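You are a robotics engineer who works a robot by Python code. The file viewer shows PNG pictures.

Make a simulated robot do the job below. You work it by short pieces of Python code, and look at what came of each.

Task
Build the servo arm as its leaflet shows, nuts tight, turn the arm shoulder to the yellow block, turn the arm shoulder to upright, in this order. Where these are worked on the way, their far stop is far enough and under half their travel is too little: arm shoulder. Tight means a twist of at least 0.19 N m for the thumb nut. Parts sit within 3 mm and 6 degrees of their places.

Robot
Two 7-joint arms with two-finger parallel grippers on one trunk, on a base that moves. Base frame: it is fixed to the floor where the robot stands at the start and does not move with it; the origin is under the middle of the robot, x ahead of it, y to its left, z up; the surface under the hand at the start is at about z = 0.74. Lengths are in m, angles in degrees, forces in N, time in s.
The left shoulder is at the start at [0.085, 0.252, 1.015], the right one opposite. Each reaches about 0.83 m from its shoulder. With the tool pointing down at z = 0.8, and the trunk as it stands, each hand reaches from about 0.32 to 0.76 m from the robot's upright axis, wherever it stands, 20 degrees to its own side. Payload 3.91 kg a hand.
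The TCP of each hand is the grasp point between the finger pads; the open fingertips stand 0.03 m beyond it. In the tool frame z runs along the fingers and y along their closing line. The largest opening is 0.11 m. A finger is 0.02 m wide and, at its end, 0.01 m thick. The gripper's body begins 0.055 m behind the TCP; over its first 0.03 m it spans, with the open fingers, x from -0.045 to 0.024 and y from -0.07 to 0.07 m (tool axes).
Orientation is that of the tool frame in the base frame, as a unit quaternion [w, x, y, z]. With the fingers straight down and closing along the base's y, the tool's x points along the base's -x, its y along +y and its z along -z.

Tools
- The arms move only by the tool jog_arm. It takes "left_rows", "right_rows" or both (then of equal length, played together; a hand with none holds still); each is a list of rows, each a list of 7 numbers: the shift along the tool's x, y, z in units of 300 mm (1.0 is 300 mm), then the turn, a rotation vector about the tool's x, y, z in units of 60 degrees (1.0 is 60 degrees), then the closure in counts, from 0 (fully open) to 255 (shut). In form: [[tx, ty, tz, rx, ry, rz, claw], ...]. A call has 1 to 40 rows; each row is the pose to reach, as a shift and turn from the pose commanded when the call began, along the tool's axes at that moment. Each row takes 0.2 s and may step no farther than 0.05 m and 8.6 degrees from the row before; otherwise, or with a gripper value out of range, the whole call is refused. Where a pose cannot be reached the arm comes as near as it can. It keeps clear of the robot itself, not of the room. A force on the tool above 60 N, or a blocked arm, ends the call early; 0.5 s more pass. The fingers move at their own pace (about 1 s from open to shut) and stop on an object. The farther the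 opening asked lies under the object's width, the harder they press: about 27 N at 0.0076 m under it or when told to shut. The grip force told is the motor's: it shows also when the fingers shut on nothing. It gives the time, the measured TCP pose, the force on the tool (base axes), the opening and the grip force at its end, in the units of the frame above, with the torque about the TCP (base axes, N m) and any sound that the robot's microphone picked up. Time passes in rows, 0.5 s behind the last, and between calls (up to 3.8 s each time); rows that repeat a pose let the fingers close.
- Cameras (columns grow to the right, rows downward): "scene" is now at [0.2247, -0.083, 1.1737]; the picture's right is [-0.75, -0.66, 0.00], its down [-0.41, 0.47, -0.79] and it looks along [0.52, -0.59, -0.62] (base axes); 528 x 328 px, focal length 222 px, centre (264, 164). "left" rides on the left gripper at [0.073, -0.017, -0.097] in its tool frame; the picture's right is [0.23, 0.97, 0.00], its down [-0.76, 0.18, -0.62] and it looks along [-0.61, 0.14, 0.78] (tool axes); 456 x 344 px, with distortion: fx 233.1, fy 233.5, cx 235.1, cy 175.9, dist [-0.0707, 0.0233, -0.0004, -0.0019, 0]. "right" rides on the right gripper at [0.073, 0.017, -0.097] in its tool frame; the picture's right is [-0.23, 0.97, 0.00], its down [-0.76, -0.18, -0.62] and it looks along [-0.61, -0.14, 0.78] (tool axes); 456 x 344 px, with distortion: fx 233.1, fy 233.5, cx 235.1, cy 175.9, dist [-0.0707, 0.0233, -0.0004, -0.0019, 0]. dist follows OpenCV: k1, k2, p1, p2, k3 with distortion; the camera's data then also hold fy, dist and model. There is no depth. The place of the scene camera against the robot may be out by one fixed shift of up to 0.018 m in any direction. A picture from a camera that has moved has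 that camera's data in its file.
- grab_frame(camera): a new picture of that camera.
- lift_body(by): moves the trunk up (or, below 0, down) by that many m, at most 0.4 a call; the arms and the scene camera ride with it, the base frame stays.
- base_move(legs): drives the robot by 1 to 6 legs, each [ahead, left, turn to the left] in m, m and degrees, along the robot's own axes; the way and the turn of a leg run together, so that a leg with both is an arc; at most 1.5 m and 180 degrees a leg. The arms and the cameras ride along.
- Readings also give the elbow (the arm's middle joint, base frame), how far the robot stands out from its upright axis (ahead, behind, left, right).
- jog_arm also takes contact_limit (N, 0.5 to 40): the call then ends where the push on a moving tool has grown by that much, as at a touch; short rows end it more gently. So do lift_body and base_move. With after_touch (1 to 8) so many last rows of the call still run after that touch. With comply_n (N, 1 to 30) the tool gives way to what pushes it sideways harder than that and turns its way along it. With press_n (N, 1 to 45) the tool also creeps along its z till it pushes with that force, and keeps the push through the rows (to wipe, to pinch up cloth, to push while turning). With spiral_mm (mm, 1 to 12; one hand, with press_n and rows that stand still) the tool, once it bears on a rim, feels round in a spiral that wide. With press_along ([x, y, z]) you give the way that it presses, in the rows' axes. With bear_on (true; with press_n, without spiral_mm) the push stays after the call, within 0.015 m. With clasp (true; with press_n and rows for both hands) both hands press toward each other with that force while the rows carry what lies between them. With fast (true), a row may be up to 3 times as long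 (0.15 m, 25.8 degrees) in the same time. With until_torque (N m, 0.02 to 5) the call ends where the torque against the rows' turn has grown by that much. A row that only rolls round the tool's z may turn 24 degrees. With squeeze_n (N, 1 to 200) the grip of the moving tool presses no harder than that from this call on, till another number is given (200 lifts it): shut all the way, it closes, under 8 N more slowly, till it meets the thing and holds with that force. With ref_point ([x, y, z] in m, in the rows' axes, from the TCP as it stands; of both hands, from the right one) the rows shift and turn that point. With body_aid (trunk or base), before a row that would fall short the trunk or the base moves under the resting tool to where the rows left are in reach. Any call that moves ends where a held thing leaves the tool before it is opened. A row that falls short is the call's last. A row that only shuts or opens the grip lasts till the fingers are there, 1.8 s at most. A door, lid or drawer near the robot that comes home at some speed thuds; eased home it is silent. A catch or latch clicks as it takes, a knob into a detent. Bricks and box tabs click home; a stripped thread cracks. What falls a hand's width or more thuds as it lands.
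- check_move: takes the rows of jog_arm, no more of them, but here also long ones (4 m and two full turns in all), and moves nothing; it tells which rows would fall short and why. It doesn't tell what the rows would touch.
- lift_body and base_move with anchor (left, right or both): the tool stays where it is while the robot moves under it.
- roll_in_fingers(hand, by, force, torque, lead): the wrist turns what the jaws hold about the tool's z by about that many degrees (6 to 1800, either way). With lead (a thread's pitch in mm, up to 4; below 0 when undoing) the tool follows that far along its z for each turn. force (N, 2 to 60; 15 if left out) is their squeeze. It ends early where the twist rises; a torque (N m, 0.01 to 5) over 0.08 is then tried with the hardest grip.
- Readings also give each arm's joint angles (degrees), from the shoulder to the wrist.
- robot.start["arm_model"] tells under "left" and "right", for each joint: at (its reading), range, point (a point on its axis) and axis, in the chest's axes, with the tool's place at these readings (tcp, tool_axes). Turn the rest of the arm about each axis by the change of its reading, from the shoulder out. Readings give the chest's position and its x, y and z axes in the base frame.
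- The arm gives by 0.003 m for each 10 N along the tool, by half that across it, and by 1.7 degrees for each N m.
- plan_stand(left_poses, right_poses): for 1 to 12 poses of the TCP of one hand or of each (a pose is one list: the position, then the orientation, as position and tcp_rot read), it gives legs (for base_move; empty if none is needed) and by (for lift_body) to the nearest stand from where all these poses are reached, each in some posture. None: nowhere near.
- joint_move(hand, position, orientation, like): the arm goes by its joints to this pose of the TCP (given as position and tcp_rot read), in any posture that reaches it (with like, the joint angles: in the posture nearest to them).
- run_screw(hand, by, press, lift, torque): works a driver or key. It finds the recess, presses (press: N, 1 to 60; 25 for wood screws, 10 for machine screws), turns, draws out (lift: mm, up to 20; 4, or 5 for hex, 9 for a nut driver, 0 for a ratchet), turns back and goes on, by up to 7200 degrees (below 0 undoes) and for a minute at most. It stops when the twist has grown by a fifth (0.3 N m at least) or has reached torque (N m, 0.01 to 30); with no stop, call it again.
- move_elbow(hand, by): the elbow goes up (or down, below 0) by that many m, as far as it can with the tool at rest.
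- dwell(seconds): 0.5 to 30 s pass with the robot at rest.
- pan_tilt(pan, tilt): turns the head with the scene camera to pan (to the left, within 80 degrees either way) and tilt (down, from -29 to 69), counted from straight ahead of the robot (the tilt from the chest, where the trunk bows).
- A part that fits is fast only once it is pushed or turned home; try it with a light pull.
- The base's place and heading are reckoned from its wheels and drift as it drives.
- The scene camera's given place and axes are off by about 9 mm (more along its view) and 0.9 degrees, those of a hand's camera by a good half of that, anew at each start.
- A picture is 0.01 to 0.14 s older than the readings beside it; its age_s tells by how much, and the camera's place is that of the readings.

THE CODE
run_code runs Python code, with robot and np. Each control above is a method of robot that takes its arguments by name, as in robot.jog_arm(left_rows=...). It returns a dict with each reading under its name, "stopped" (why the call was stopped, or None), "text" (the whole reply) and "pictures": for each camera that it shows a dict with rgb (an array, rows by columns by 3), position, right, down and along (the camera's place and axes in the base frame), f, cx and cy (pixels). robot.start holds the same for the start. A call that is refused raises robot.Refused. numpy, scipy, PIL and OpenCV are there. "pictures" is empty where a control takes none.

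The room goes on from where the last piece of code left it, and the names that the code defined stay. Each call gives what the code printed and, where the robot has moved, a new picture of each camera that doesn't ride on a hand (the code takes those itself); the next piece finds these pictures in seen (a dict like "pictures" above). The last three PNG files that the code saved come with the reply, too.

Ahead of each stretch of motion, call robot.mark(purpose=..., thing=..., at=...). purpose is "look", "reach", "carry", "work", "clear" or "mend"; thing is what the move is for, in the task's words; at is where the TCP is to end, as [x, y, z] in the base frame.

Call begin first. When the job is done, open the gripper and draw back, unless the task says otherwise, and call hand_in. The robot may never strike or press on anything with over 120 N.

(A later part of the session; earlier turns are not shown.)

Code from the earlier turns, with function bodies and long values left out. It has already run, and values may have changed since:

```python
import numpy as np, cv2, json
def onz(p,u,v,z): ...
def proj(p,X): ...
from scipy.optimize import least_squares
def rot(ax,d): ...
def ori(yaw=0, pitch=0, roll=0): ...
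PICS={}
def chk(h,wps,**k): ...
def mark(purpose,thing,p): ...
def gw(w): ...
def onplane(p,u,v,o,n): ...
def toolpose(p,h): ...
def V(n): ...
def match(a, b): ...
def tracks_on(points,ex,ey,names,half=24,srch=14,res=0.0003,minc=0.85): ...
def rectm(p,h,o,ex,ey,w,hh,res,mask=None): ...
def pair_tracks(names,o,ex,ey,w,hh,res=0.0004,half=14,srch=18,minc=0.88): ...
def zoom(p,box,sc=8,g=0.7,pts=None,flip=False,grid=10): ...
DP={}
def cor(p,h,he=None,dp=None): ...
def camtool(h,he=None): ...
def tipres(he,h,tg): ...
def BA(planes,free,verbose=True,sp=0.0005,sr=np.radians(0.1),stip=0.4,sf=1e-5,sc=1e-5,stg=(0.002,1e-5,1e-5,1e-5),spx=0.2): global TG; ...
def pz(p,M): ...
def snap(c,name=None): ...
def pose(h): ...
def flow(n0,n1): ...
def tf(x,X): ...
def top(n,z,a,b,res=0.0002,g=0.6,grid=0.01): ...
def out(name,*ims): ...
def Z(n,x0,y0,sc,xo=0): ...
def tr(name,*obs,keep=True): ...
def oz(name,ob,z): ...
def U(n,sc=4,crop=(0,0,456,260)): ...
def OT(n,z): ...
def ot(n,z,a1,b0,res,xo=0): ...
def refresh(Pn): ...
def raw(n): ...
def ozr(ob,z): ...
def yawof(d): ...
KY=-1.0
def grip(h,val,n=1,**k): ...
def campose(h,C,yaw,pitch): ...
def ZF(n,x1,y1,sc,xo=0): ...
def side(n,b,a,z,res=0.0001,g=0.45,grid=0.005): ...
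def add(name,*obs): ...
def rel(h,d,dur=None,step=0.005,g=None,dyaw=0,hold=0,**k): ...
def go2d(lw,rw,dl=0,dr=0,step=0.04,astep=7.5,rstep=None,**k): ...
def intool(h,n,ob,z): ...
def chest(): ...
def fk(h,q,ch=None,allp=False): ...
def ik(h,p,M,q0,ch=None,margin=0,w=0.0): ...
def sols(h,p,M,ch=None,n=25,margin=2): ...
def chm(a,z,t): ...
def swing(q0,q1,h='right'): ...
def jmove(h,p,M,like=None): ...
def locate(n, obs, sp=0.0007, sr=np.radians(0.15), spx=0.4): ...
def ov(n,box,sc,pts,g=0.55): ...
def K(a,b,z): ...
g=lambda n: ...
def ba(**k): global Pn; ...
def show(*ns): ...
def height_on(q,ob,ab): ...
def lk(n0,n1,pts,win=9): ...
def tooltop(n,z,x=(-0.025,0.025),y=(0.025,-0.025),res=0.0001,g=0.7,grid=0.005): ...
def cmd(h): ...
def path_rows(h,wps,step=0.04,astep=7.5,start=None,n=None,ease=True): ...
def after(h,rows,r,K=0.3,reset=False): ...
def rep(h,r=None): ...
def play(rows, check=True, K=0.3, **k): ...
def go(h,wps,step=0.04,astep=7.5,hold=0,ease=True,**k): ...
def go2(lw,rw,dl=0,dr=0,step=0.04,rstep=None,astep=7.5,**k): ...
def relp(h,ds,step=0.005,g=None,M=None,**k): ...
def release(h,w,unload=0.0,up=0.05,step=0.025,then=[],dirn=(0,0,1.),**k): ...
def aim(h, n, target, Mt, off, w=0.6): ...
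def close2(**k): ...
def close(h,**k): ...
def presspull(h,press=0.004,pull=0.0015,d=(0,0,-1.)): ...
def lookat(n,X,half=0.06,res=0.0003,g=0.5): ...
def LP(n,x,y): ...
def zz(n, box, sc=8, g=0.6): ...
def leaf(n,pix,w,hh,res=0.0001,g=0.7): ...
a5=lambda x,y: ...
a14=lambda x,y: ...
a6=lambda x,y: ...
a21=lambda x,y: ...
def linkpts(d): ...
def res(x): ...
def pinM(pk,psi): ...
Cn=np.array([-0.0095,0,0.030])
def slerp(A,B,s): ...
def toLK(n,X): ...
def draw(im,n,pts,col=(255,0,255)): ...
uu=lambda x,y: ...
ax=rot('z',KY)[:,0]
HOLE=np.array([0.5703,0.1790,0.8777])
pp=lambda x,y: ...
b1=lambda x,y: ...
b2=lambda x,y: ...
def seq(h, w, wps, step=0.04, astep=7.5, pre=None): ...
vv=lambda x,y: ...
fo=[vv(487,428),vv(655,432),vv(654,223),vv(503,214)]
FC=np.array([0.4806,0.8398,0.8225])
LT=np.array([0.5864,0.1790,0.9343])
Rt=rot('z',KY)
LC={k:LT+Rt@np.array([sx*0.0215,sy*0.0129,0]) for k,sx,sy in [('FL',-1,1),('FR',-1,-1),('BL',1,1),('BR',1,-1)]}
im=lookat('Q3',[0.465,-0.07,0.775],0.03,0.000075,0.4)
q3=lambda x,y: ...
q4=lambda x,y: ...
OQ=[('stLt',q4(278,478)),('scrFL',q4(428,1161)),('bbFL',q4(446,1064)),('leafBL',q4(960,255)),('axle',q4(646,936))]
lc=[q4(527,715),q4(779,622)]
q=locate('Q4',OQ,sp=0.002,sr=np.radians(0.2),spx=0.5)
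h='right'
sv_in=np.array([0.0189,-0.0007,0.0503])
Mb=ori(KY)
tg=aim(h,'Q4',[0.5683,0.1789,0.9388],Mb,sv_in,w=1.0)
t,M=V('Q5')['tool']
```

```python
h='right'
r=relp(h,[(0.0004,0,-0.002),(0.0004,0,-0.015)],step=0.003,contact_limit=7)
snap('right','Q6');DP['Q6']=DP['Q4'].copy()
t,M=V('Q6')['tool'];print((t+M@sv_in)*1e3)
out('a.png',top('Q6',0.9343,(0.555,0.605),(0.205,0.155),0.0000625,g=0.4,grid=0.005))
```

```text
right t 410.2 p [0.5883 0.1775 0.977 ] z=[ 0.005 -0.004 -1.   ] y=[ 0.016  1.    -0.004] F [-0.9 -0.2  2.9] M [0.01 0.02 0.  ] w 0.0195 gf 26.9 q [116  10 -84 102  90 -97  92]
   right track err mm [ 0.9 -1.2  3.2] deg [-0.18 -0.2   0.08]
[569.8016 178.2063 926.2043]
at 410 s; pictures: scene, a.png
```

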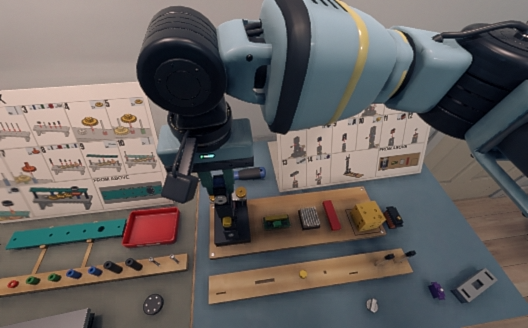

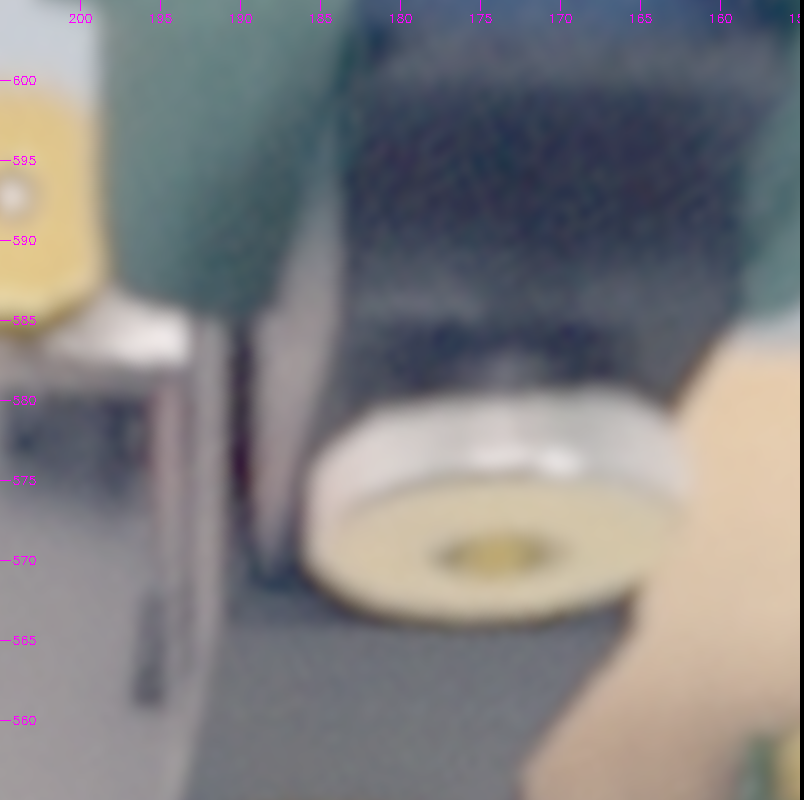

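```python
h='right'
mark('work','blue servo',pose(h)[0])
r=relp(h,[(0,0,-0.004)],step=0.002,hold=2,K=0.0,check=False)
print(cmd(h)[0],pose(h)[0])
```

```text
right t 411.1 p [0.5872 0.1783 0.9744] z=[ 0.003 -0.004 -1.   ] y=[ 0.019  1.    -0.004] F [ 3.4 -1.5 11. ] M [-0.05  0.16  0.01] w 0.0195 gf 27.1 q [116  10 -84 101  90 -97  92]
    ['heard: snap']
   right track err mm [-0.5 -0.   3.6] deg [-0.12 -0.04 -0.08]
[0.5877 0.1783 0.9708] [0.5872 0.1783 0.9744]
at 411 s; pictures: scene
```

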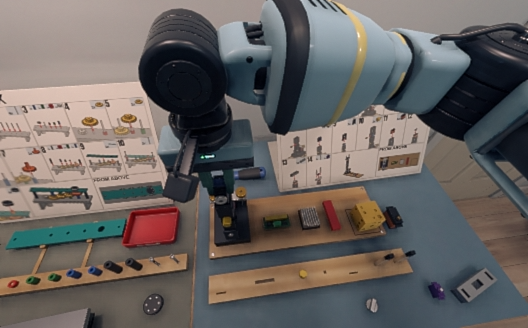

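```python
h='right'
r=relp(h,[(0,0,0.0062)],step=0.003,hold=2,K=0.0,check=False)
snap('right','Q7');DP['Q7']=DP['Q4'].copy()
v2=lambda x,y:LP('V2',x,y);v1=lambda x,y:LP('V1',x-604,y)
FO={'V1':{'u2':fo[0],'u1':fo[1],'u4':fo[2],'u3':fo[3],'f2':v1(1128,793),'f1':v1(1362,804),'ft2':v1(1135,668),'ft1':v1(1381,679),'hole':v1(1252,764)},
    'V2':{'u1':v2(212,305),'u4':v2(697,345),'u2':v2(257,108),'u3':v2(712,151),'f1':v2(218,716),'fi1':v2(246,717),'bi1':v2(597,762),'b1':v2(657,767),'ft1':v2(200,606),'bt2':v2(691,481),'c1':v2(250,648),'c4':v2(600,688)}}
def forepts(d):
    L,Wd,H,xf,xfi,xbi,xb,h1,hc,hh=d
    return {'u1':(-L/2,-Wd/2,H),'u2':(-L/2,Wd/2,H),'u3':(L/2,Wd/2,H),'u4':(L/2,-Wd/2,H),'f1':(xf,-Wd/2,0),'f2':(xf,Wd/2,0),'fi1':(xfi,-Wd/2,0),'bi1':(xbi,-Wd/2,0),'b1':(xb,-Wd/2,0),'ft1':(xf,-Wd/2,h1),'ft2':(xf,Wd/2,h1),'bt2':(xb,Wd/2,h1),'c1':(xfi,-Wd/2,hc),'c4':(xbi,-Wd/2,hc),'hole':(xf,0,hh)}
def fitfore(views,x0,held=None):
    def res(x):
        P=forepts(x[3:13]);Rz=rot('z',x[2]);o=[]
        for i,n in enumerate(views):
            dp=x[16+6*i:22+6*i];q=cor(PICS[n],'left',dp=dp);c=np.array([x[0],x[1],0.740]);Rr=Rz
            if n==held: c=c+Rz[:,0]*x[13];Rr=rot('z',x[14])@Rz@rot('y',x[15])
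            X=np.array([Rr@np.array(P[k])+c for k in FO[n]])
            o+=[(proj(q,X)-np.array([v[1:] for v in FO[n].values()])).ravel()/0.4,dp[:3]/0.0015,dp[3:]/np.radians(0.15)]
        o+=[[x[13]/0.002,x[14]/1,x[15]/0.5,(x[4]-0.0258)/0.0005]]
        if held: o+=[[(x[3]-(PICS[held]['w']['left']-0.0002))/0.0003]]
        return np.concatenate(o)
    s=least_squares(res,np.r_[x0,np.zeros(3+6*len(views))],x_scale=np.r_[1e-3,1e-3,1,[1e-3]*11,1,1,[1e-3]*(6*len(views))])
    print(s.x[:16].round(4),np.abs(s.fun).max().round(1));print((s.x[16:].reshape(-1,6)*1e3).round(1))
    for i,n in enumerate(views): DP[n]=s.x[16+6*i:22+6*i]
    return s.x
xf_=fitfore(['V1','V2'],np.r_[FC[:2],68.5,0.0465,0.0258,0.0825,-0.029,-0.025,0.02,0.027,0.03,0.023,0.008])
```

```text
right t 412.2 p [0.5872 0.1782 0.9744] z=[ 0.003 -0.004 -1.   ] y=[ 0.019  1.    -0.004] F [ 3.2  0.2 -3.8] M [0.01 0.04 0.  ] w 0.0195 gf 27.2 q [116  10 -84 102  90 -97  92]
   right track err mm [-0.5 -0.1 -2.6] deg [-0.11 -0.02 -0.07]
[ 0.4799  0.8413 69.6965  0.0457  0.0257  0.0804 -0.0291 -0.0249  0.0181  0.026   0.0262  0.0175  0.0077 -0.      0.     -0.    ] 2.6
[[-1.   0.3 -0.6 -1.6  0.2  1.7]
 [ 1.  -0.3  0.2  1.4  0.4 -1.5]]
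at 412 s; pictures: scene
```

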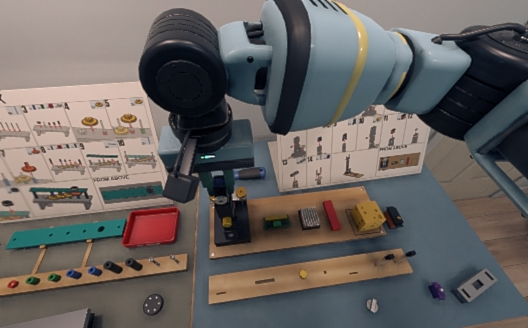

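```python
pr,Mr0=cmd('right');H2=np.array([0.557,0.179,0.9537])
for pk in [-40,-45,-50,-55]:
  for psi in [0,-20,20]:
    M1=ori(0,pk);M2=pinM(pk,psi)
    p1=np.array([0.4728,0.039,0.757])-M1@Cn;p2=H2-0.003*ax-M2@Cn
    rows,_=path_rows('right',[(pr+[0,0,0.04],None,None),([0.56,0.08,1.0],ori(0,-10),None),(p1-0.06*M1[:,2],M1,None),(p1,M1,None),(p1+[0,0,0.03],M1,None),([0.50,0.10,0.93],slerp(M1,M2,0.6),None),(p2-0.04*ax,M2,None),(p2-0.02*ax,M2,None),(p2,M2,None)],step=0.049,astep=8.4)
    print(pk,psi,len(rows),robot.check_move(right_rows=rows)['text'][:170])
Mf=ori(159.7,18);Pf=np.array([xf_[0],xf_[1],0.8204-0.011])-0.02*Mf[:,2]
Mpl=ori(KY+90,18);Ppl=np.array([0.586,0.179,0.9462+0.0694])-0.02*Mpl[:,2];print(Ppl)
for mid in [[([0.5,0.6,1.05],ori(130,18),None)],[([0.58,0.6,1.0],ori(130,18),None),([0.60,0.35,1.07],ori(100,18),None)],[([0.52,0.6,1.0],ori(110,18),None),([0.56,0.35,1.07],ori(90,18),None)]]:
    chk('left',[(Pf,Mf,None),(Pf+[0,0,0.1],Mf,None)]+mid+[(Ppl+[0,0.15,0.04],Mpl,None)],step=0.049,astep=8.5)
```

```text
-40 0 23 right hand would fall short: row 20, 21 (row 20: the arm would meet the robot's body; short by 0.017 m and 7.0 degrees; another posture of the arm reaches the last pose; 
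-40 -20 23 right hand would fall short: row 20, 21 (row 20: the arm would meet the robot's body; short by 0.014 m and 5.0 degrees; another posture of the arm reaches the last pose; 
-40 20 23 right hand would fall short: row 18, 19, 20 (row 18: joint 4 at its end (1 is at the shoulder); short by 0.005 m and 2.0 degrees; another posture of the arm reaches the l
-45 0 23 right hand would fall short: row 20 (row 20: the arm would meet the robot's body; short by 0.009 m and 3.0 degrees; another posture of the arm reaches the last pose; with
-45 -20 23 right hand would fall short: row 20 (row 20: the arm would meet the robot's body; short by 0.006 m and 2.0 degrees; another posture of the arm reaches the last pose; with
-45 20 24 right hand would fall short: row 21 (row 21: the arm would meet the robot's body; short by 0.006 m and 3.0 degrees; another posture of the arm reaches the last pose; with
-50 0 24 every row is in reach
-50 -20 24 every row is in reach
-50 20 24 every row is in reach
-55 0 24 every row is in reach
-55 -20 25 every row is in reach
-55 20 25 every row is in reach
[0.5859 0.1728 1.0346]
18 rows: left hand would fall short: row 16, 17, 18 (row 16: the arm would meet the other arm; short by 0.005 m and 1.0 degrees; the last pose is in reach with the trunk moved by -0.05 m; with body_aid the robot looks for a place from which the rows are in reach)
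18 rows: left hand would fall short: row 16, 17, 18 (row 16: the arm would meet the other arm; short by 0.005 m and 2.0 degrees; the last pose is in reach with the trunk moved by -0.05 m; with body_aid the robot looks for a place from which the rows are in reach)
18 rows: left hand would fall short: row 16, 17, 18 (row 16: the arm would meet the other arm; short by 0.011 m and 1.0 degrees; the last pose is in reach with the trunk moved by -0.05 m; with body_aid the robot looks for a place from which the rows are in reach)
at 412 s; pictures: scene
```

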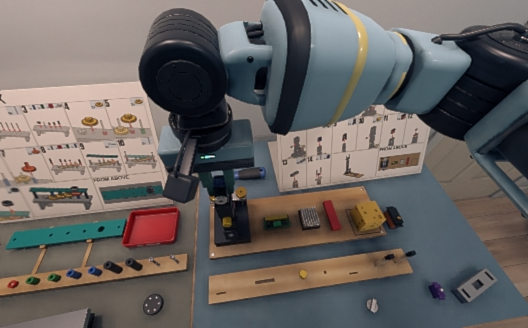

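```python
Mk=ori(0,-50);Pk=np.array([0.4715+0.0015,0.0388,0.7570])-Mk@Cn
pr,_=cmd('right')
Rr_=seq('right',0.036,[(pr+[0,0,0.035],None,None),([0.575,0.10,1.0],ori(0,-8),None),([0.55,0.045,0.90],ori(0,-38),gw(0.032)),(Pk-0.06*Mk[:,2],Mk,None),(Pk-0.04*Mk[:,2],Mk,gw(0.03))],0.038,pre=[0,0,-0.002])
Pf=aim('left','V2',[xf_[0],xf_[1],0.8204-0.011],Mf,[0,0,0.02])
Lr,_=path_rows('left',[(Pf-0.03*Mf[:,2],Mf,None),(Pf,Mf,gw(0.058))],0.013)
mark('reach','forearm link',Pf)
r=play({'left':Lr,'right':Rr_})
if r:
    snap('left','V3');pr_=snap('right','R1')
    out('a.png',lookat('V3',[0.48,0.84,0.785],0.05,0.00011,0.4),top('R1',0.7673,(0.45,0.51),(0.075,-0.015),0.0001,g=0.7))
```

```text
left t 415.4 p [0.485  0.8384 0.8286] z=[-0.288  0.105 -0.952] y=[-0.346 -0.938  0.001] F [-0.6 -0.2  0. ] M [-0.02  0.    0.01] w 0.0582 gf 0.1 q [ 125   89 -120   80  -94   84  -28]
   left track err mm [-0.6 -0.7  0.2] deg [-0.1  -0.14  0.03]
right t 415.4 p [0.519  0.0381 0.8097] z=[-0.767  0.002 -0.642] y=[ 0.004  1.    -0.001] F [-0.1 -0.9 -0.5] M [0.04 0.03 0.  ] w 0.0302 gf 0.0 q [  91   27  -88   90  112 -102   66]
   right track err mm [-1.5 -0.7  0.4] deg [-0.04  0.08 -0.22]
at 415 s; pictures: scene, a.png
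```

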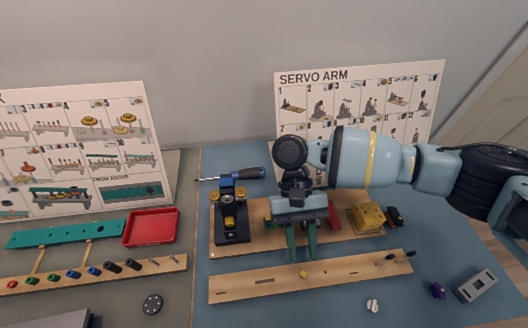

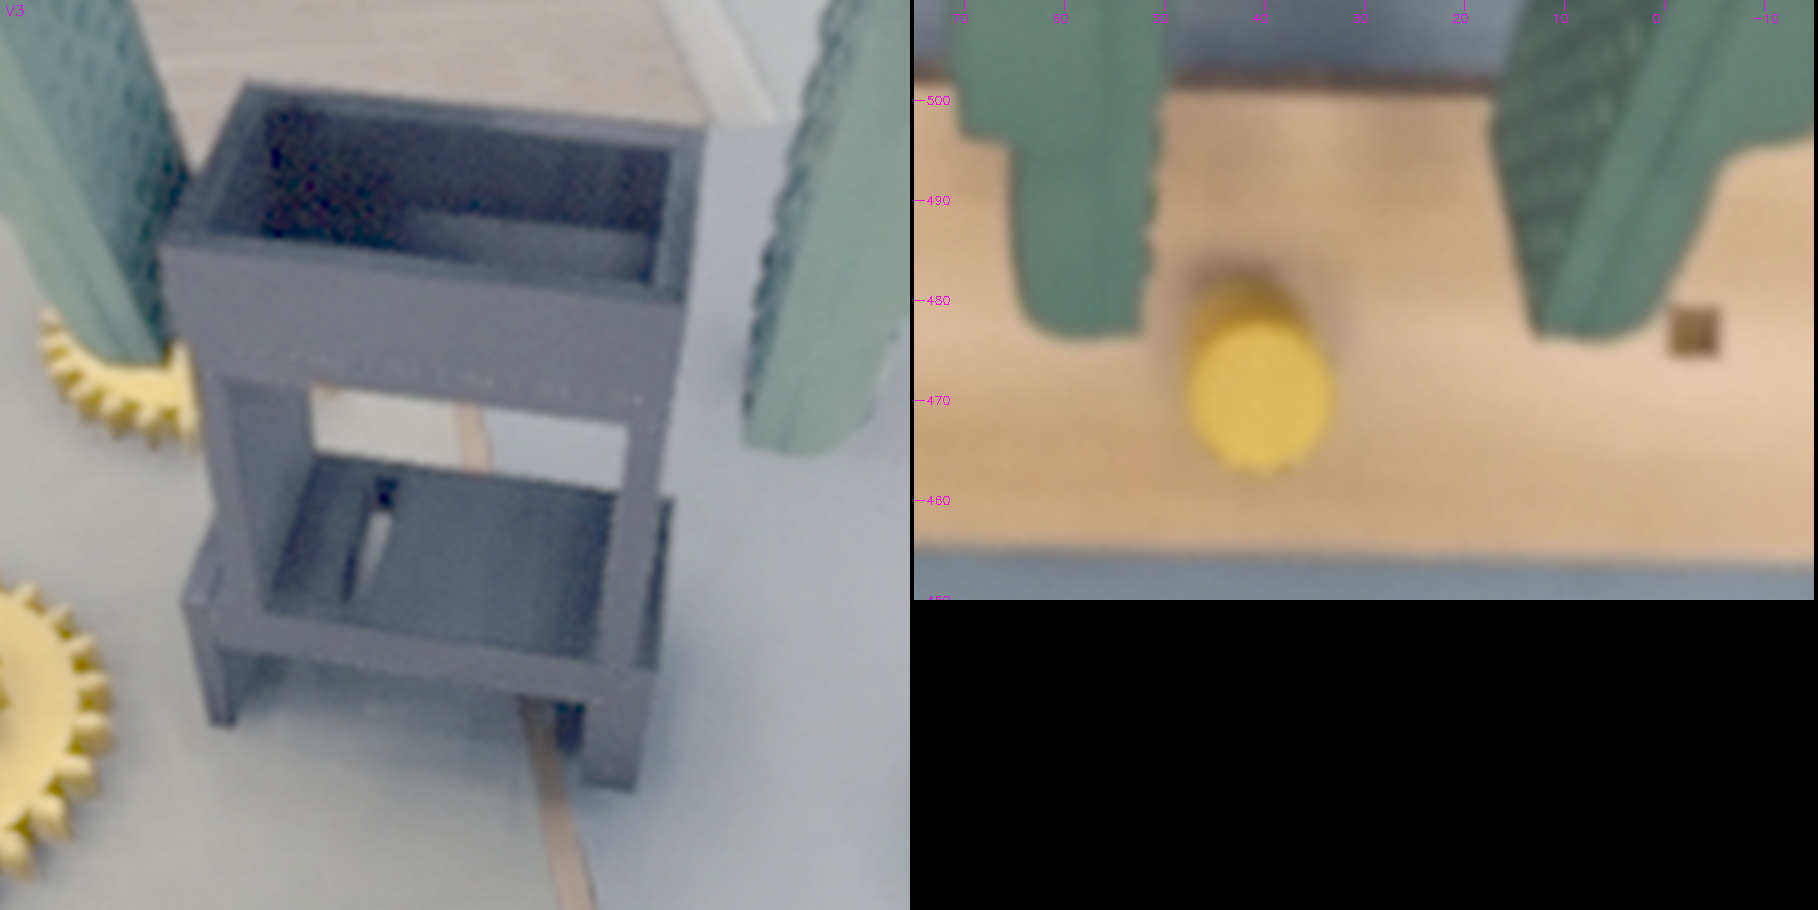

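```python
v3=lambda x,y:LP('V3',x,y)
t,M=raw('V3')['tool'];c=np.mean([ozr(v3(*xy),0.8204) for xy in [(163,243),(686,300),(247,79),(705,127)]],0);print(M.T@(c-t)*1e3)
Pk=aim('right','R1',[0.4703+0.002,0.0403,0.7572],Mk,Cn)
Rr_,_=path_rows('right',[(Pk-0.02*Mk[:,2],Mk,gw(0.026)),(Pk,Mk,gw(0.024))],0.016)
mark('reach','yellow pin',Pk)
r=play({'left':[[0,0,0,0,0,0,255]],'right':Rr_})
snap('left','V4');p=snap('right','R2_')
t,M=p['tool'];print('corner',t+M@Cn)
out('a.png',lookat('V4',[0.48,0.84,0.785],0.05,0.00011,0.4),top('R2_',0.7673,(0.45,0.51),(0.075,-0.015),0.0001,g=0.7))
```

```text
[-4.1384  1.3005  9.9299]
left t 416.8 p [0.485  0.8384 0.8286] z=[-0.288  0.105 -0.952] y=[-0.346 -0.938  0.002] F [-0.  -0.2 -0.3] M [ 0.01  0.03 -0.04] w 0.0466 gf 27.0 q [ 125   89 -120   80  -94   84  -28]
   left track err mm [-0.5 -0.6  0.1] deg [-0.11 -0.05  0.04]
right t 416.8 p [0.4894 0.0391 0.7829] z=[-0.766  0.002 -0.643] y=[ 0.002  1.    -0.   ] F [ 0.2 -0.3  0.4] M [-0.01 -0.01 -0.01] w 0.0255 gf 0.1 q [ 87  28 -89  94 109 -99  67]
   right track err mm [ 0.2 -1.2 -0.9] deg [-0.02 -0.04 -0.14]
corner [0.4725 0.0392 0.7563]
at 417 s; pictures: scene, a.png
```

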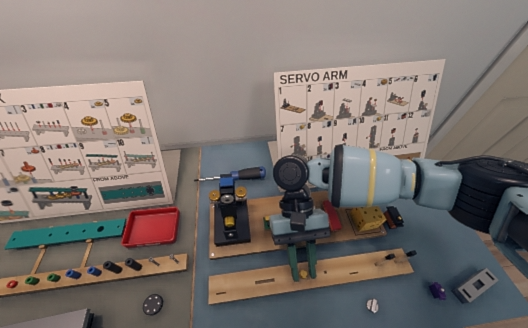

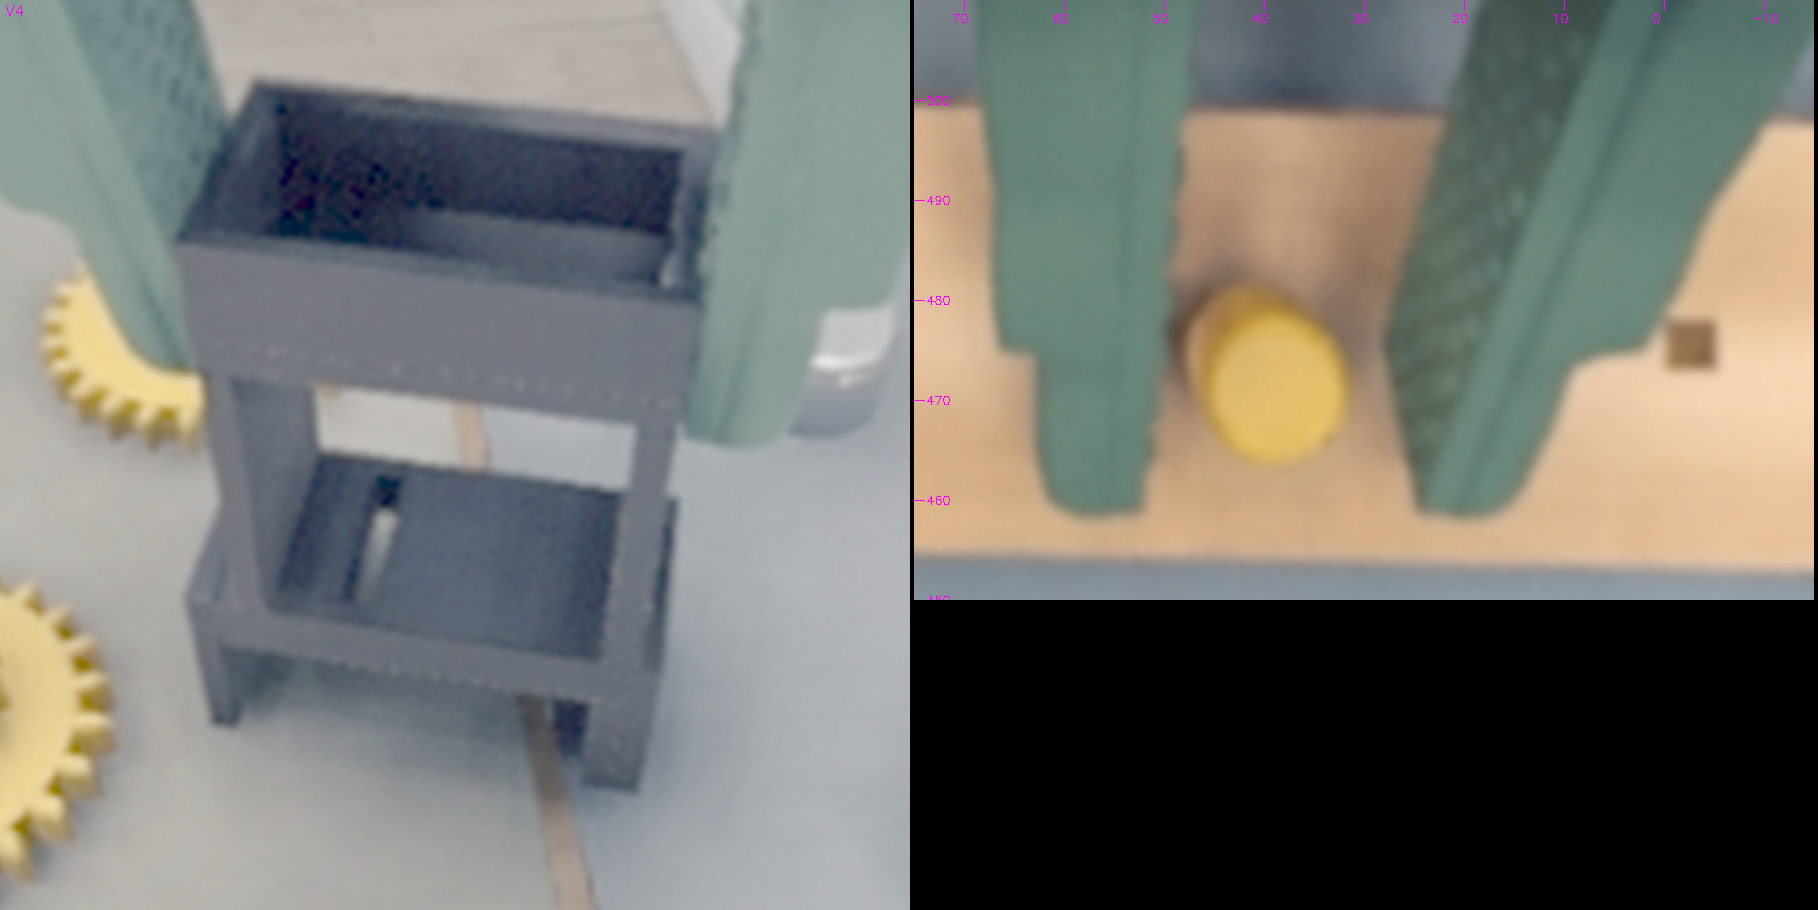

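```python
close('right');p=snap('right','R3')
t,M=p['tool'];pin_in=(M.T@(np.array([0.4708,0.0390,0.7673])-t),M.T@np.array([0,0,-1.]));print(pin_in)
v4=lambda x,y:LP('V4',x,y)
FO['V3']={'u1':v3(163,243),'u4':v3(686,300),'u2':v3(247,79),'u3':v3(705,127),'f1':v3(209,725),'fi1':v3(237,727),'bi1':v3(579,785),'b1':v3(636,792),'ft1':v3(181,603),'bt2':v3(674,499),'c1':v3(228,647),'c4':v3(584,700)}
FO['V4']={'u1':v4(178,241),'u4':v4(700,303),'u2':v4(256,77),'f1':v4(212,724),'fi1':v4(241,726),'bi1':v4(582,786),'b1':v4(639,793),'ft1':v4(187,601),'bt2':v4(679,500),'c1':v4(233,646),'c4':v4(588,700)}
xf_=fitfore(['V1','V2','V3','V4'],xf_[:13],held='V4');FD=xf_[3:13]
Rz=rot('z',xf_[2]);c=np.array([xf_[0],xf_[1],0.740])+Rz[:,0]*xf_[13];Rl=rot('z',xf_[14])@Rz@rot('y',xf_[15])
t,M=V('V4')['tool'];inf=(M.T@(c-t),M.T@Rl);print(inf,'top centre in tool',M.T@(c+Rl[:,2]*FD[2]-t))
Ml=rot('z',KY)@inf[1].T;FB=np.array([0.5864,0.179,0.9637-FD[8]]);Pl=FB-Ml@inf[0];print(Pl)
pl,Ml0=cmd('left')
lw=[(pl+[0,0,0.04],None,None),(pl+[0.01,-0.03,0.14],slerp(Ml0,Ml,0.1),None),([0.55,0.55,1.05],slerp(Ml0,Ml,0.55),None),(Pl+[0,0.08,0.052],slerp(Ml0,Ml,0.95),None),(Pl+[0,0.01,0.046],Ml,None),(Pl+[0,0,0.042],Ml,None)]
pr,Mr0=cmd('right');M2=pinM(-50,10);Pst=np.array([0.512,0.172,0.90])-M2@Cn
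rw=[(pr+[0,0,0.025],None,None),(pr+[0,0.005,0.06],slerp(Mr0,M2,0.1),None),([0.50,0.10,0.89],slerp(Mr0,M2,0.6),None),(Pst,M2,None)]
A,_=path_rows('left',lw,0.042);B,_=path_rows('right',rw,0.035);print(len(A),len(B));B+=[B[-1]]*(len(A)-len(B))
print(robot.check_move(left_rows=A,right_rows=B)['text'])
```

```text
right t 417.4 p [0.4893 0.0391 0.7829] z=[-0.766  0.002 -0.643] y=[ 0.003  1.    -0.   ] F [-0.1 -0.1 -0.2] M [-0.01 -0.    0.  ] w 0.0136 gf 27.2 q [ 87  28 -89  94 109 -99  67]
   right track err mm [ 0.  -0.8 -0.6] deg [-0.02 -0.03 -0.1 ]
(array([-0.0001, -0.0002,  0.0242]), array([-0.7656,  0.0004,  0.6433]))
[ 0.4792  0.8408 69.6567  0.0459  0.0259  0.0806 -0.0293 -0.025   0.0185  0.026   0.0263  0.0183  0.0078 -0.0005 -0.0023  0.4148] 2.8
[[-1.8 -0.5 -0.  -2.   0.5  1.7]
 [ 0.9 -0.9  1.   1.4  1.1 -1.5]
 [ 0.5  1.3 -0.3 -0.5  0.6  0.1]
 [ 0.3  0.2 -0.3  0.9  0.4 -0. ]]
(array([0.021 , 0.0005, 0.0859]), array([[ 0.0034, -0.9515, -0.3075],
       [-1.    , -0.0016, -0.0062],
       [ 0.0054,  0.3075, -0.9515]])) top centre in tool [-0.0038 -0.      0.0093]
[0.5862 0.1726 1.0336]
22 16
every row is in reach
at 417 s; pictures: scene
```

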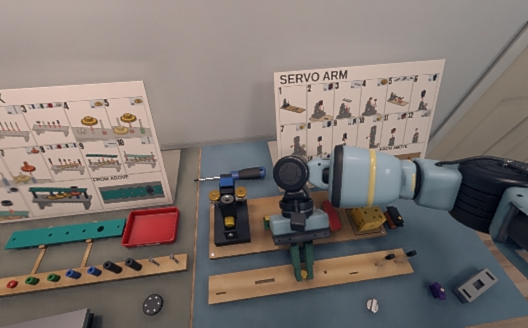

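```python
mark('carry','forearm link',Pl)
play({'left':A,'right':B})
pl_=snap('left','V5');pr_=snap('right','R4')
out('a.png',cv2.resize(pl_['rgb'][::-1,::-1],None,fx=2,fy=2,interpolation=cv2.INTER_CUBIC),cv2.resize(pr_['rgb'][::-1,::-1],None,fx=2,fy=2,interpolation=cv2.INTER_CUBIC))
im=lookat('V5',[0.590,0.179,0.955],0.06,0.0001,0.4)
t,M=V('V5')['tool'];PF=forepts(FD)
draw(im,'V5',['sFR','stLt','stRt','scrFL','glBR']+list(LC.values()))
draw(im,'V5',[t+M@(inf[0]+inf[1]@np.array(v)) for v in PF.values()],(0,255,0))
out('b.png',im)
```

```text
left t 422.3 p [0.5842 0.1724 1.0746] z=[ 0.011  0.311 -0.95 ] y=[-1.     0.018 -0.006] F [ 0.3  0.6 -0.5] M [0. 0. 0.] w 0.0466 gf 26.8 q [143   7 -96  96 -67 103  -5]
   left track err mm [-2.  -0.1 -1.1] deg [ 0.21  0.01 -0.12]
right t 422.3 p [0.4853 0.1709 0.9161] z=[ 0.646  0.124 -0.753] y=[0.012 0.985 0.173] F [-0.2 -0.3 -0.8] M [-0.02 -0.01 -0.04] w 0.0136 gf 26.8 q [ 119    2 -107  138   46 -103  142]
   right track err mm [-0.1  1.4 -0.5] deg [-0.05 -0.15  0.27]
at 422 s; pictures: scene, a.png, b.png
```

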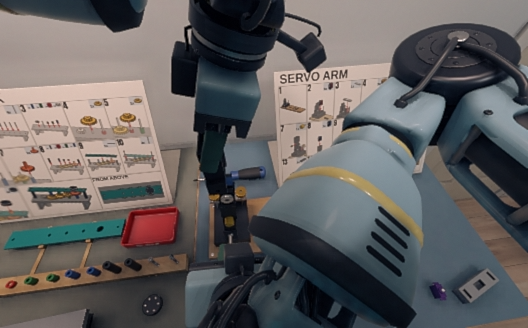

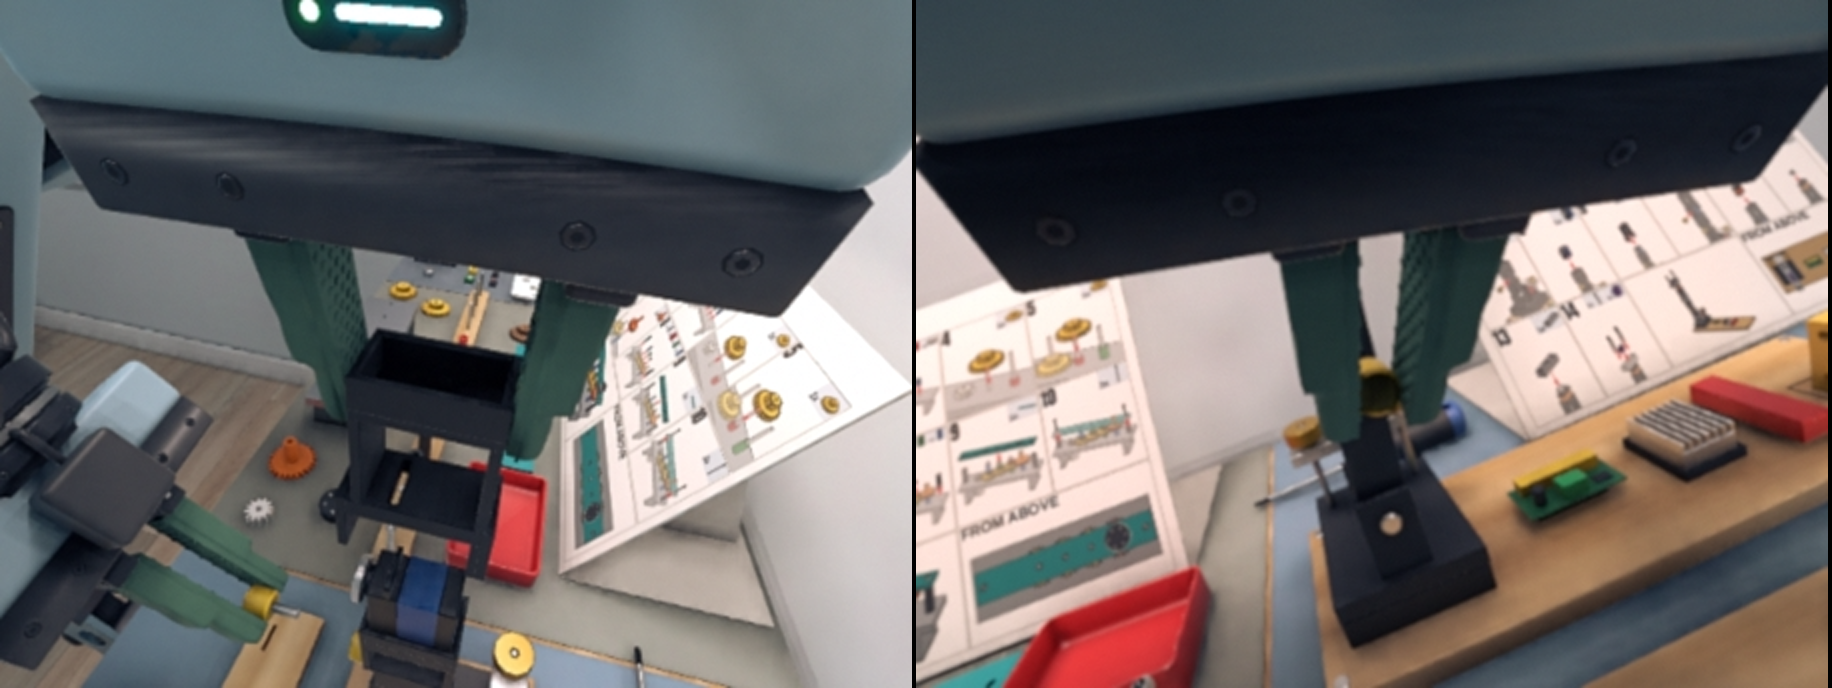

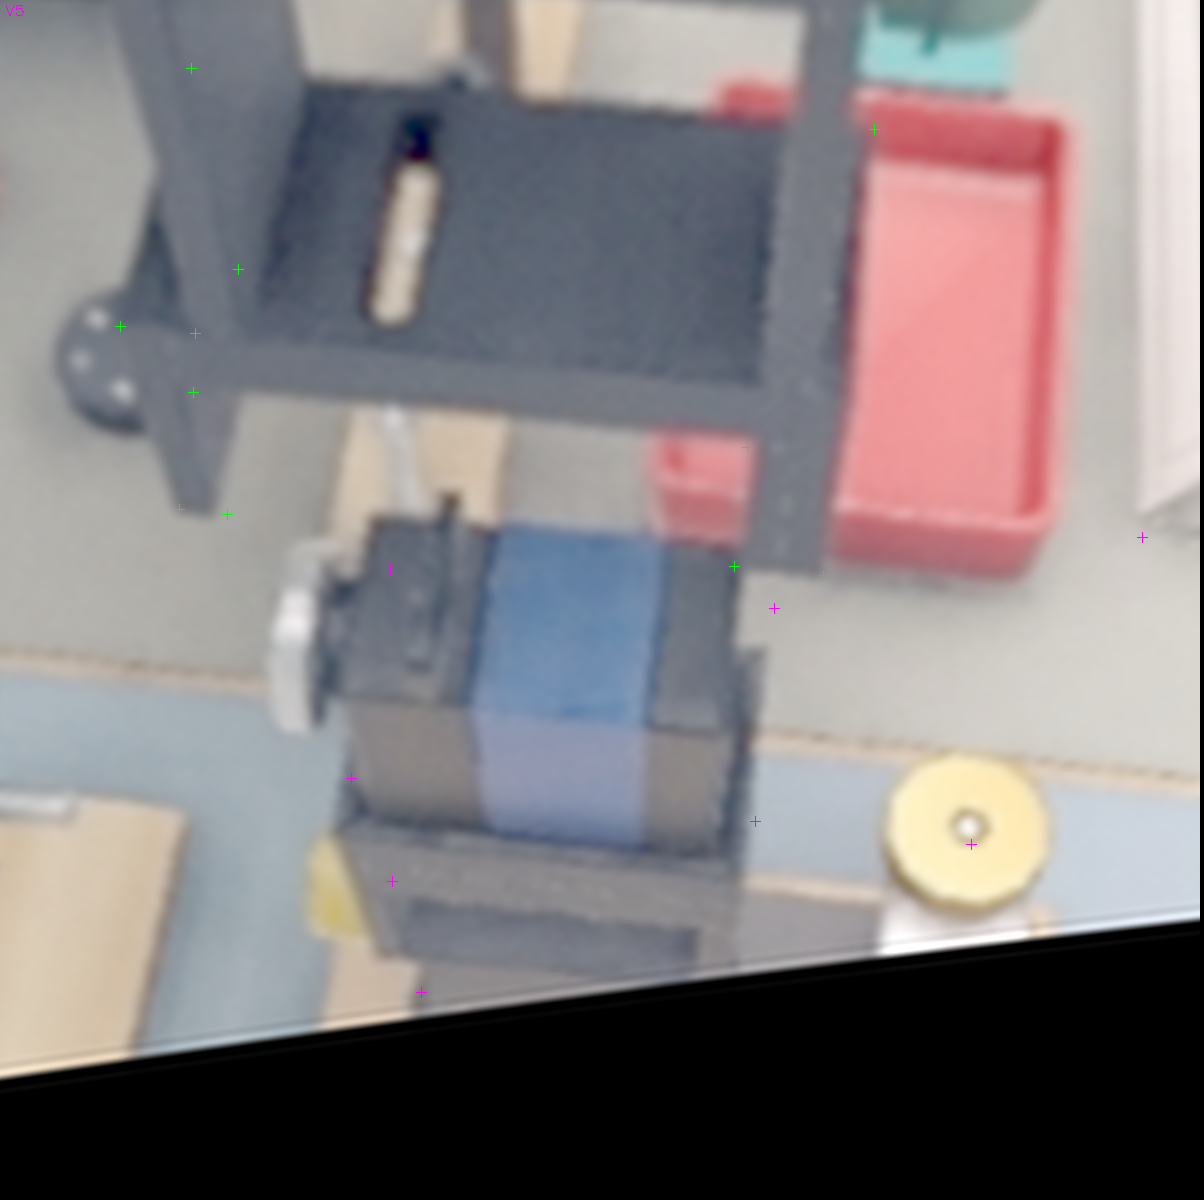

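```python
v5=lambda x,y:LP('V5',x,y)
SV={'FL':v5(372,517),'FR':v5(347,695),'BR':v5(733,733),'BL':v5(742,548),'lFR':v5(332,828),'lBR':v5(748,870),'lBL':v5(768,649),'horn':v5(273,660),'stLt':v5(968,827),'glBR':v5(1145,513),'gearW':v5(125,358)}
im=lookat('R4',[0.565,0.17,0.83],0.08,0.00016,0.4)
draw(im,'R4',['axle','bbFL','bbFR','btFL','sFR','sFL','stLf','stRf',HOLE,'btBR'])
im2=lookat('V5',[0.58,0.3,0.8],0.25,0.0006,0.5)
draw(im2,'V5',['gearW','rackBL','glBR','glS','glT','glH','stLt','gH1'])
out('a.png',im,im2)
```

```text
at 422 s; pictures: a.png
```

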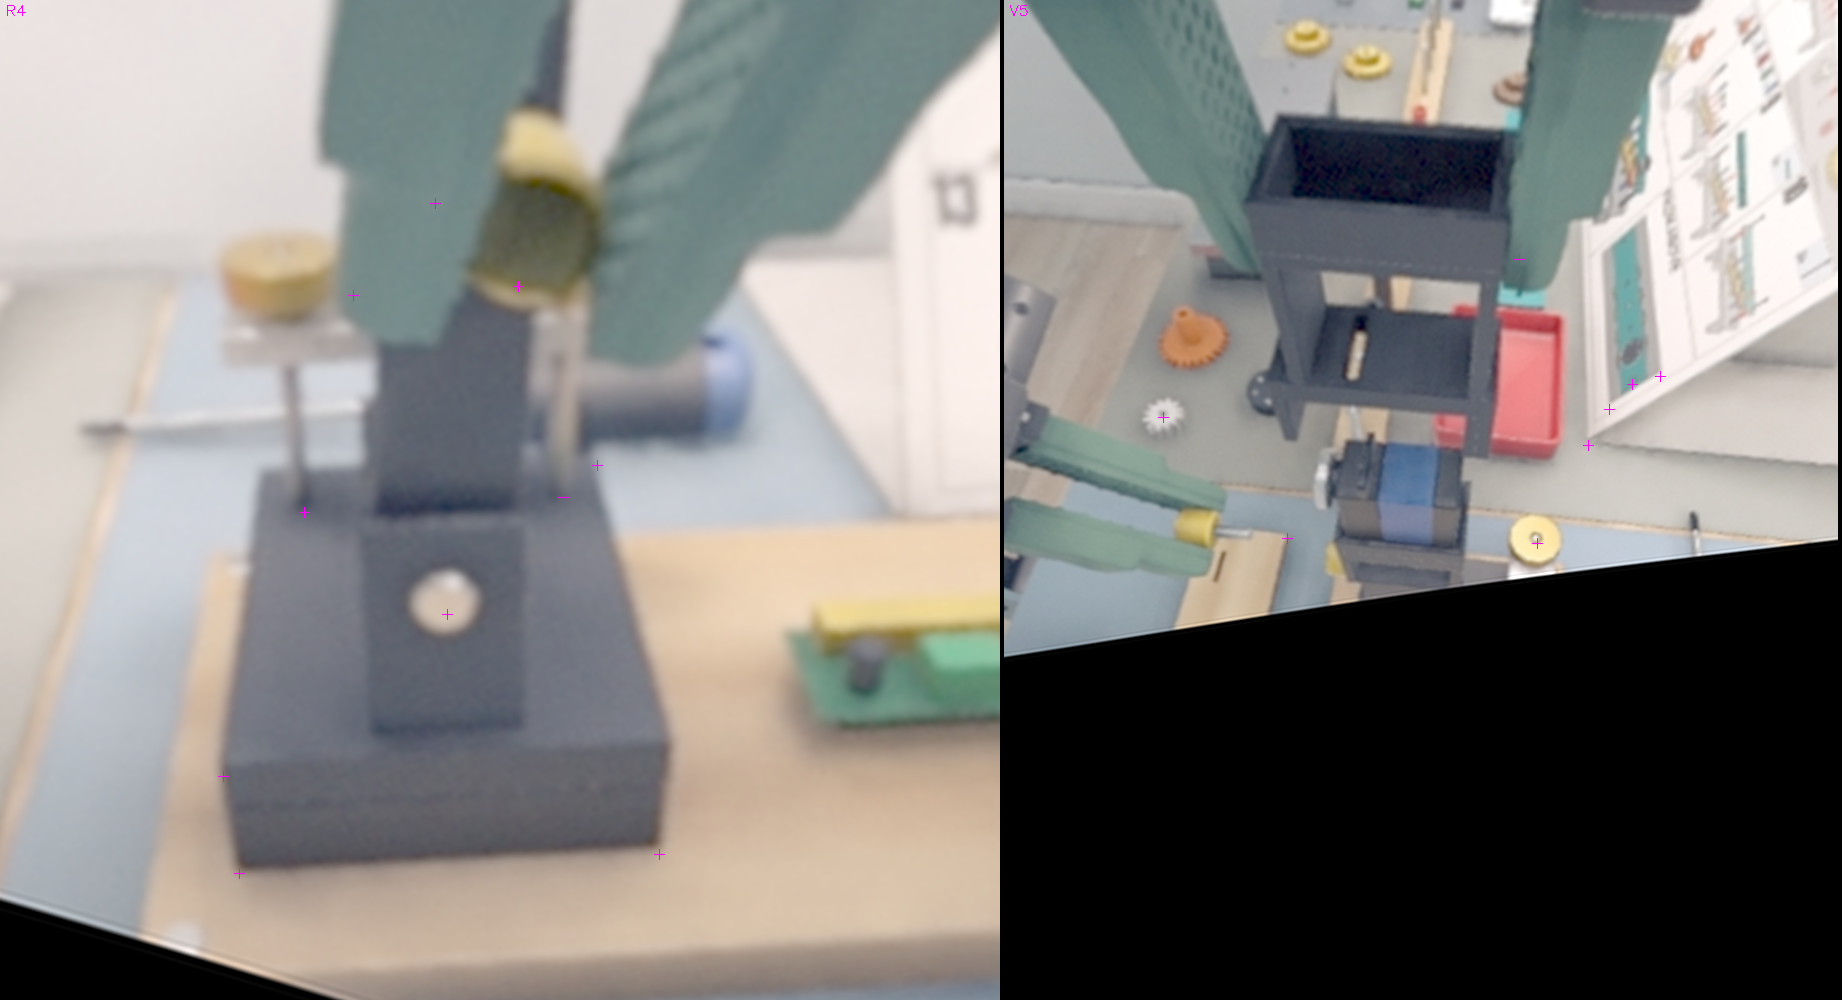

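```python
r4=lambda x,y:LP('R4',x,y)
q=locate('R4',[('axle',r4(445,602)),('bbFL',r4(238,866)),('bbFR',r4(660,842)),('btFL',r4(224,764)),('stLf',r4(300,503)),('btBR',r4(596,456))],sp=0.002,sr=np.radians(0.2),spx=0.5)
for xy,a_ in [((380,350),0.5675),((379,490),0.5675),((531,320),0.5675),((526,400),0.5675),((518,490),0.5675),((572,10),0.565),((566,100),0.565)]:
    e_=r4(*xy);print((onplane(q,e_[1],e_[2],np.array([a_,0.179,0]),ax)*1e3).round(1))
w5=lambda x,y:LP('V5',x-1004,y)
q=locate('V5',[('stLt',SV['stLt']),('glBR',SV['glBR']),('gearW',w5(1163,415)),('rackBL',w5(1288,535))],sp=0.002,sr=np.radians(0.2),spx=0.5)
AX=np.array([0.5864,0.1790,0.8118])
def tower(th): return rot('z',KY)@rot('x',th)   # th>0 leans to the right
TM={'FL':(-0.0183,0.01,0.1519),'FR':(-0.0183,-0.01,0.1519),'BR':(0.0183,-0.01,0.1519),'BL':(0.0183,0.01,0.1519),'lFR':(-0.0215,-0.0129,0.1225),'lBR':(0.0215,-0.0129,0.1225),'lBL':(0.0215,0.0129,0.1225)}
s=least_squares(lambda x:(proj(q,np.array([AX+[x[1],0,x[2]]+tower(x[0])@np.array(TM[k]) for k in TM]))-np.array([SV[k][1:] for k in TM])).ravel().tolist()+[x[2]/0.002],[3,0,0],x_scale=[1,1e-3,1e-3]);print(s.x,s.fun.round(1))
t,M=q['tool'];print('fork bottom',(t+M@inf[0])*1e3)
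```

```text
R4 dp mm [-0.66 -0.09 -1.78] [ 0.08  0.03 -0.11] res [-0.2  0.1  0.2  0.5  0.1 -0.3  0.2 -0.4 -0.4  0.1  0.1 -0. ]
[567.7 188.  855.7]
[567.7 189.2 831.4]
[567.3 165.1 859.8]
[567.3 165.7 846.5]
[567.3 166.9 830.4]
[564.7 160.4 905.2]
[564.7 160.9 893.3]
V5 dp mm [ 0.89 -1.42 -0.84] [-0.2   0.19 -0.21] res [-0.4  0.1  0.4 -1.  -0.   0.2  0.2  0.5]
[ 3.4722 -0.     -0.0008] [-0.3  0.8  0.8 -0.2  0.4 -0.3 -0.7  0.3 -0.7 -0.4  0.2 -0.2  0.2  0.2 -0.4]
fork bottom [585.0595 177.4615 985.4887]
at 422 s; pictures: none, as the robot has not moved
```

```python
h='left';TH=3.5
print((onz(q,SV['horn'][1],SV['horn'][2],0.953)*1e3).round(1))
Tw=tower(TH);Ml=Tw@inf[1].T
tg=aim(h,'V5',AX+Tw@np.array([0,0,0.1519+0.005]),Ml,inf[0],w=1.0)
go(h,[(tg+0.006*Tw[:,2],Ml,None),(tg,Ml,None)],step=0.008)
snap('left','V6');DP['V6']=DP['V5'].copy()
im=lookat('V6',[0.590,0.172,0.965],0.055,0.0001,0.4)
t,M=V('V6')['tool']
draw(im,'V6',['stLt','glBR']+[AX+[0,0,-0.0008]+Tw@np.array(v) for v in TM.values()])
draw(im,'V6',[t+M@(inf[0]+inf[1]@np.array(v)) for v in PF.values()],(0,255,0))
out('a.png',im)
```

```text
[558.8 168.  953. ]
left t 423.4 p [0.5854 0.1599 1.0584] z=[ 0.017  0.362 -0.932] y=[-1.     0.012 -0.013] F [ 0.7  0.6 -0.3] M [-0.02 -0.01 -0.01] w 0.0466 gf 26.7 q [ 144    2 -102   93  -66  100   -6]
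   left track err mm [-0.6  2.3  2.3] deg [-0.18 -0.4   0.23]
at 423 s; pictures: scene, a.png
```

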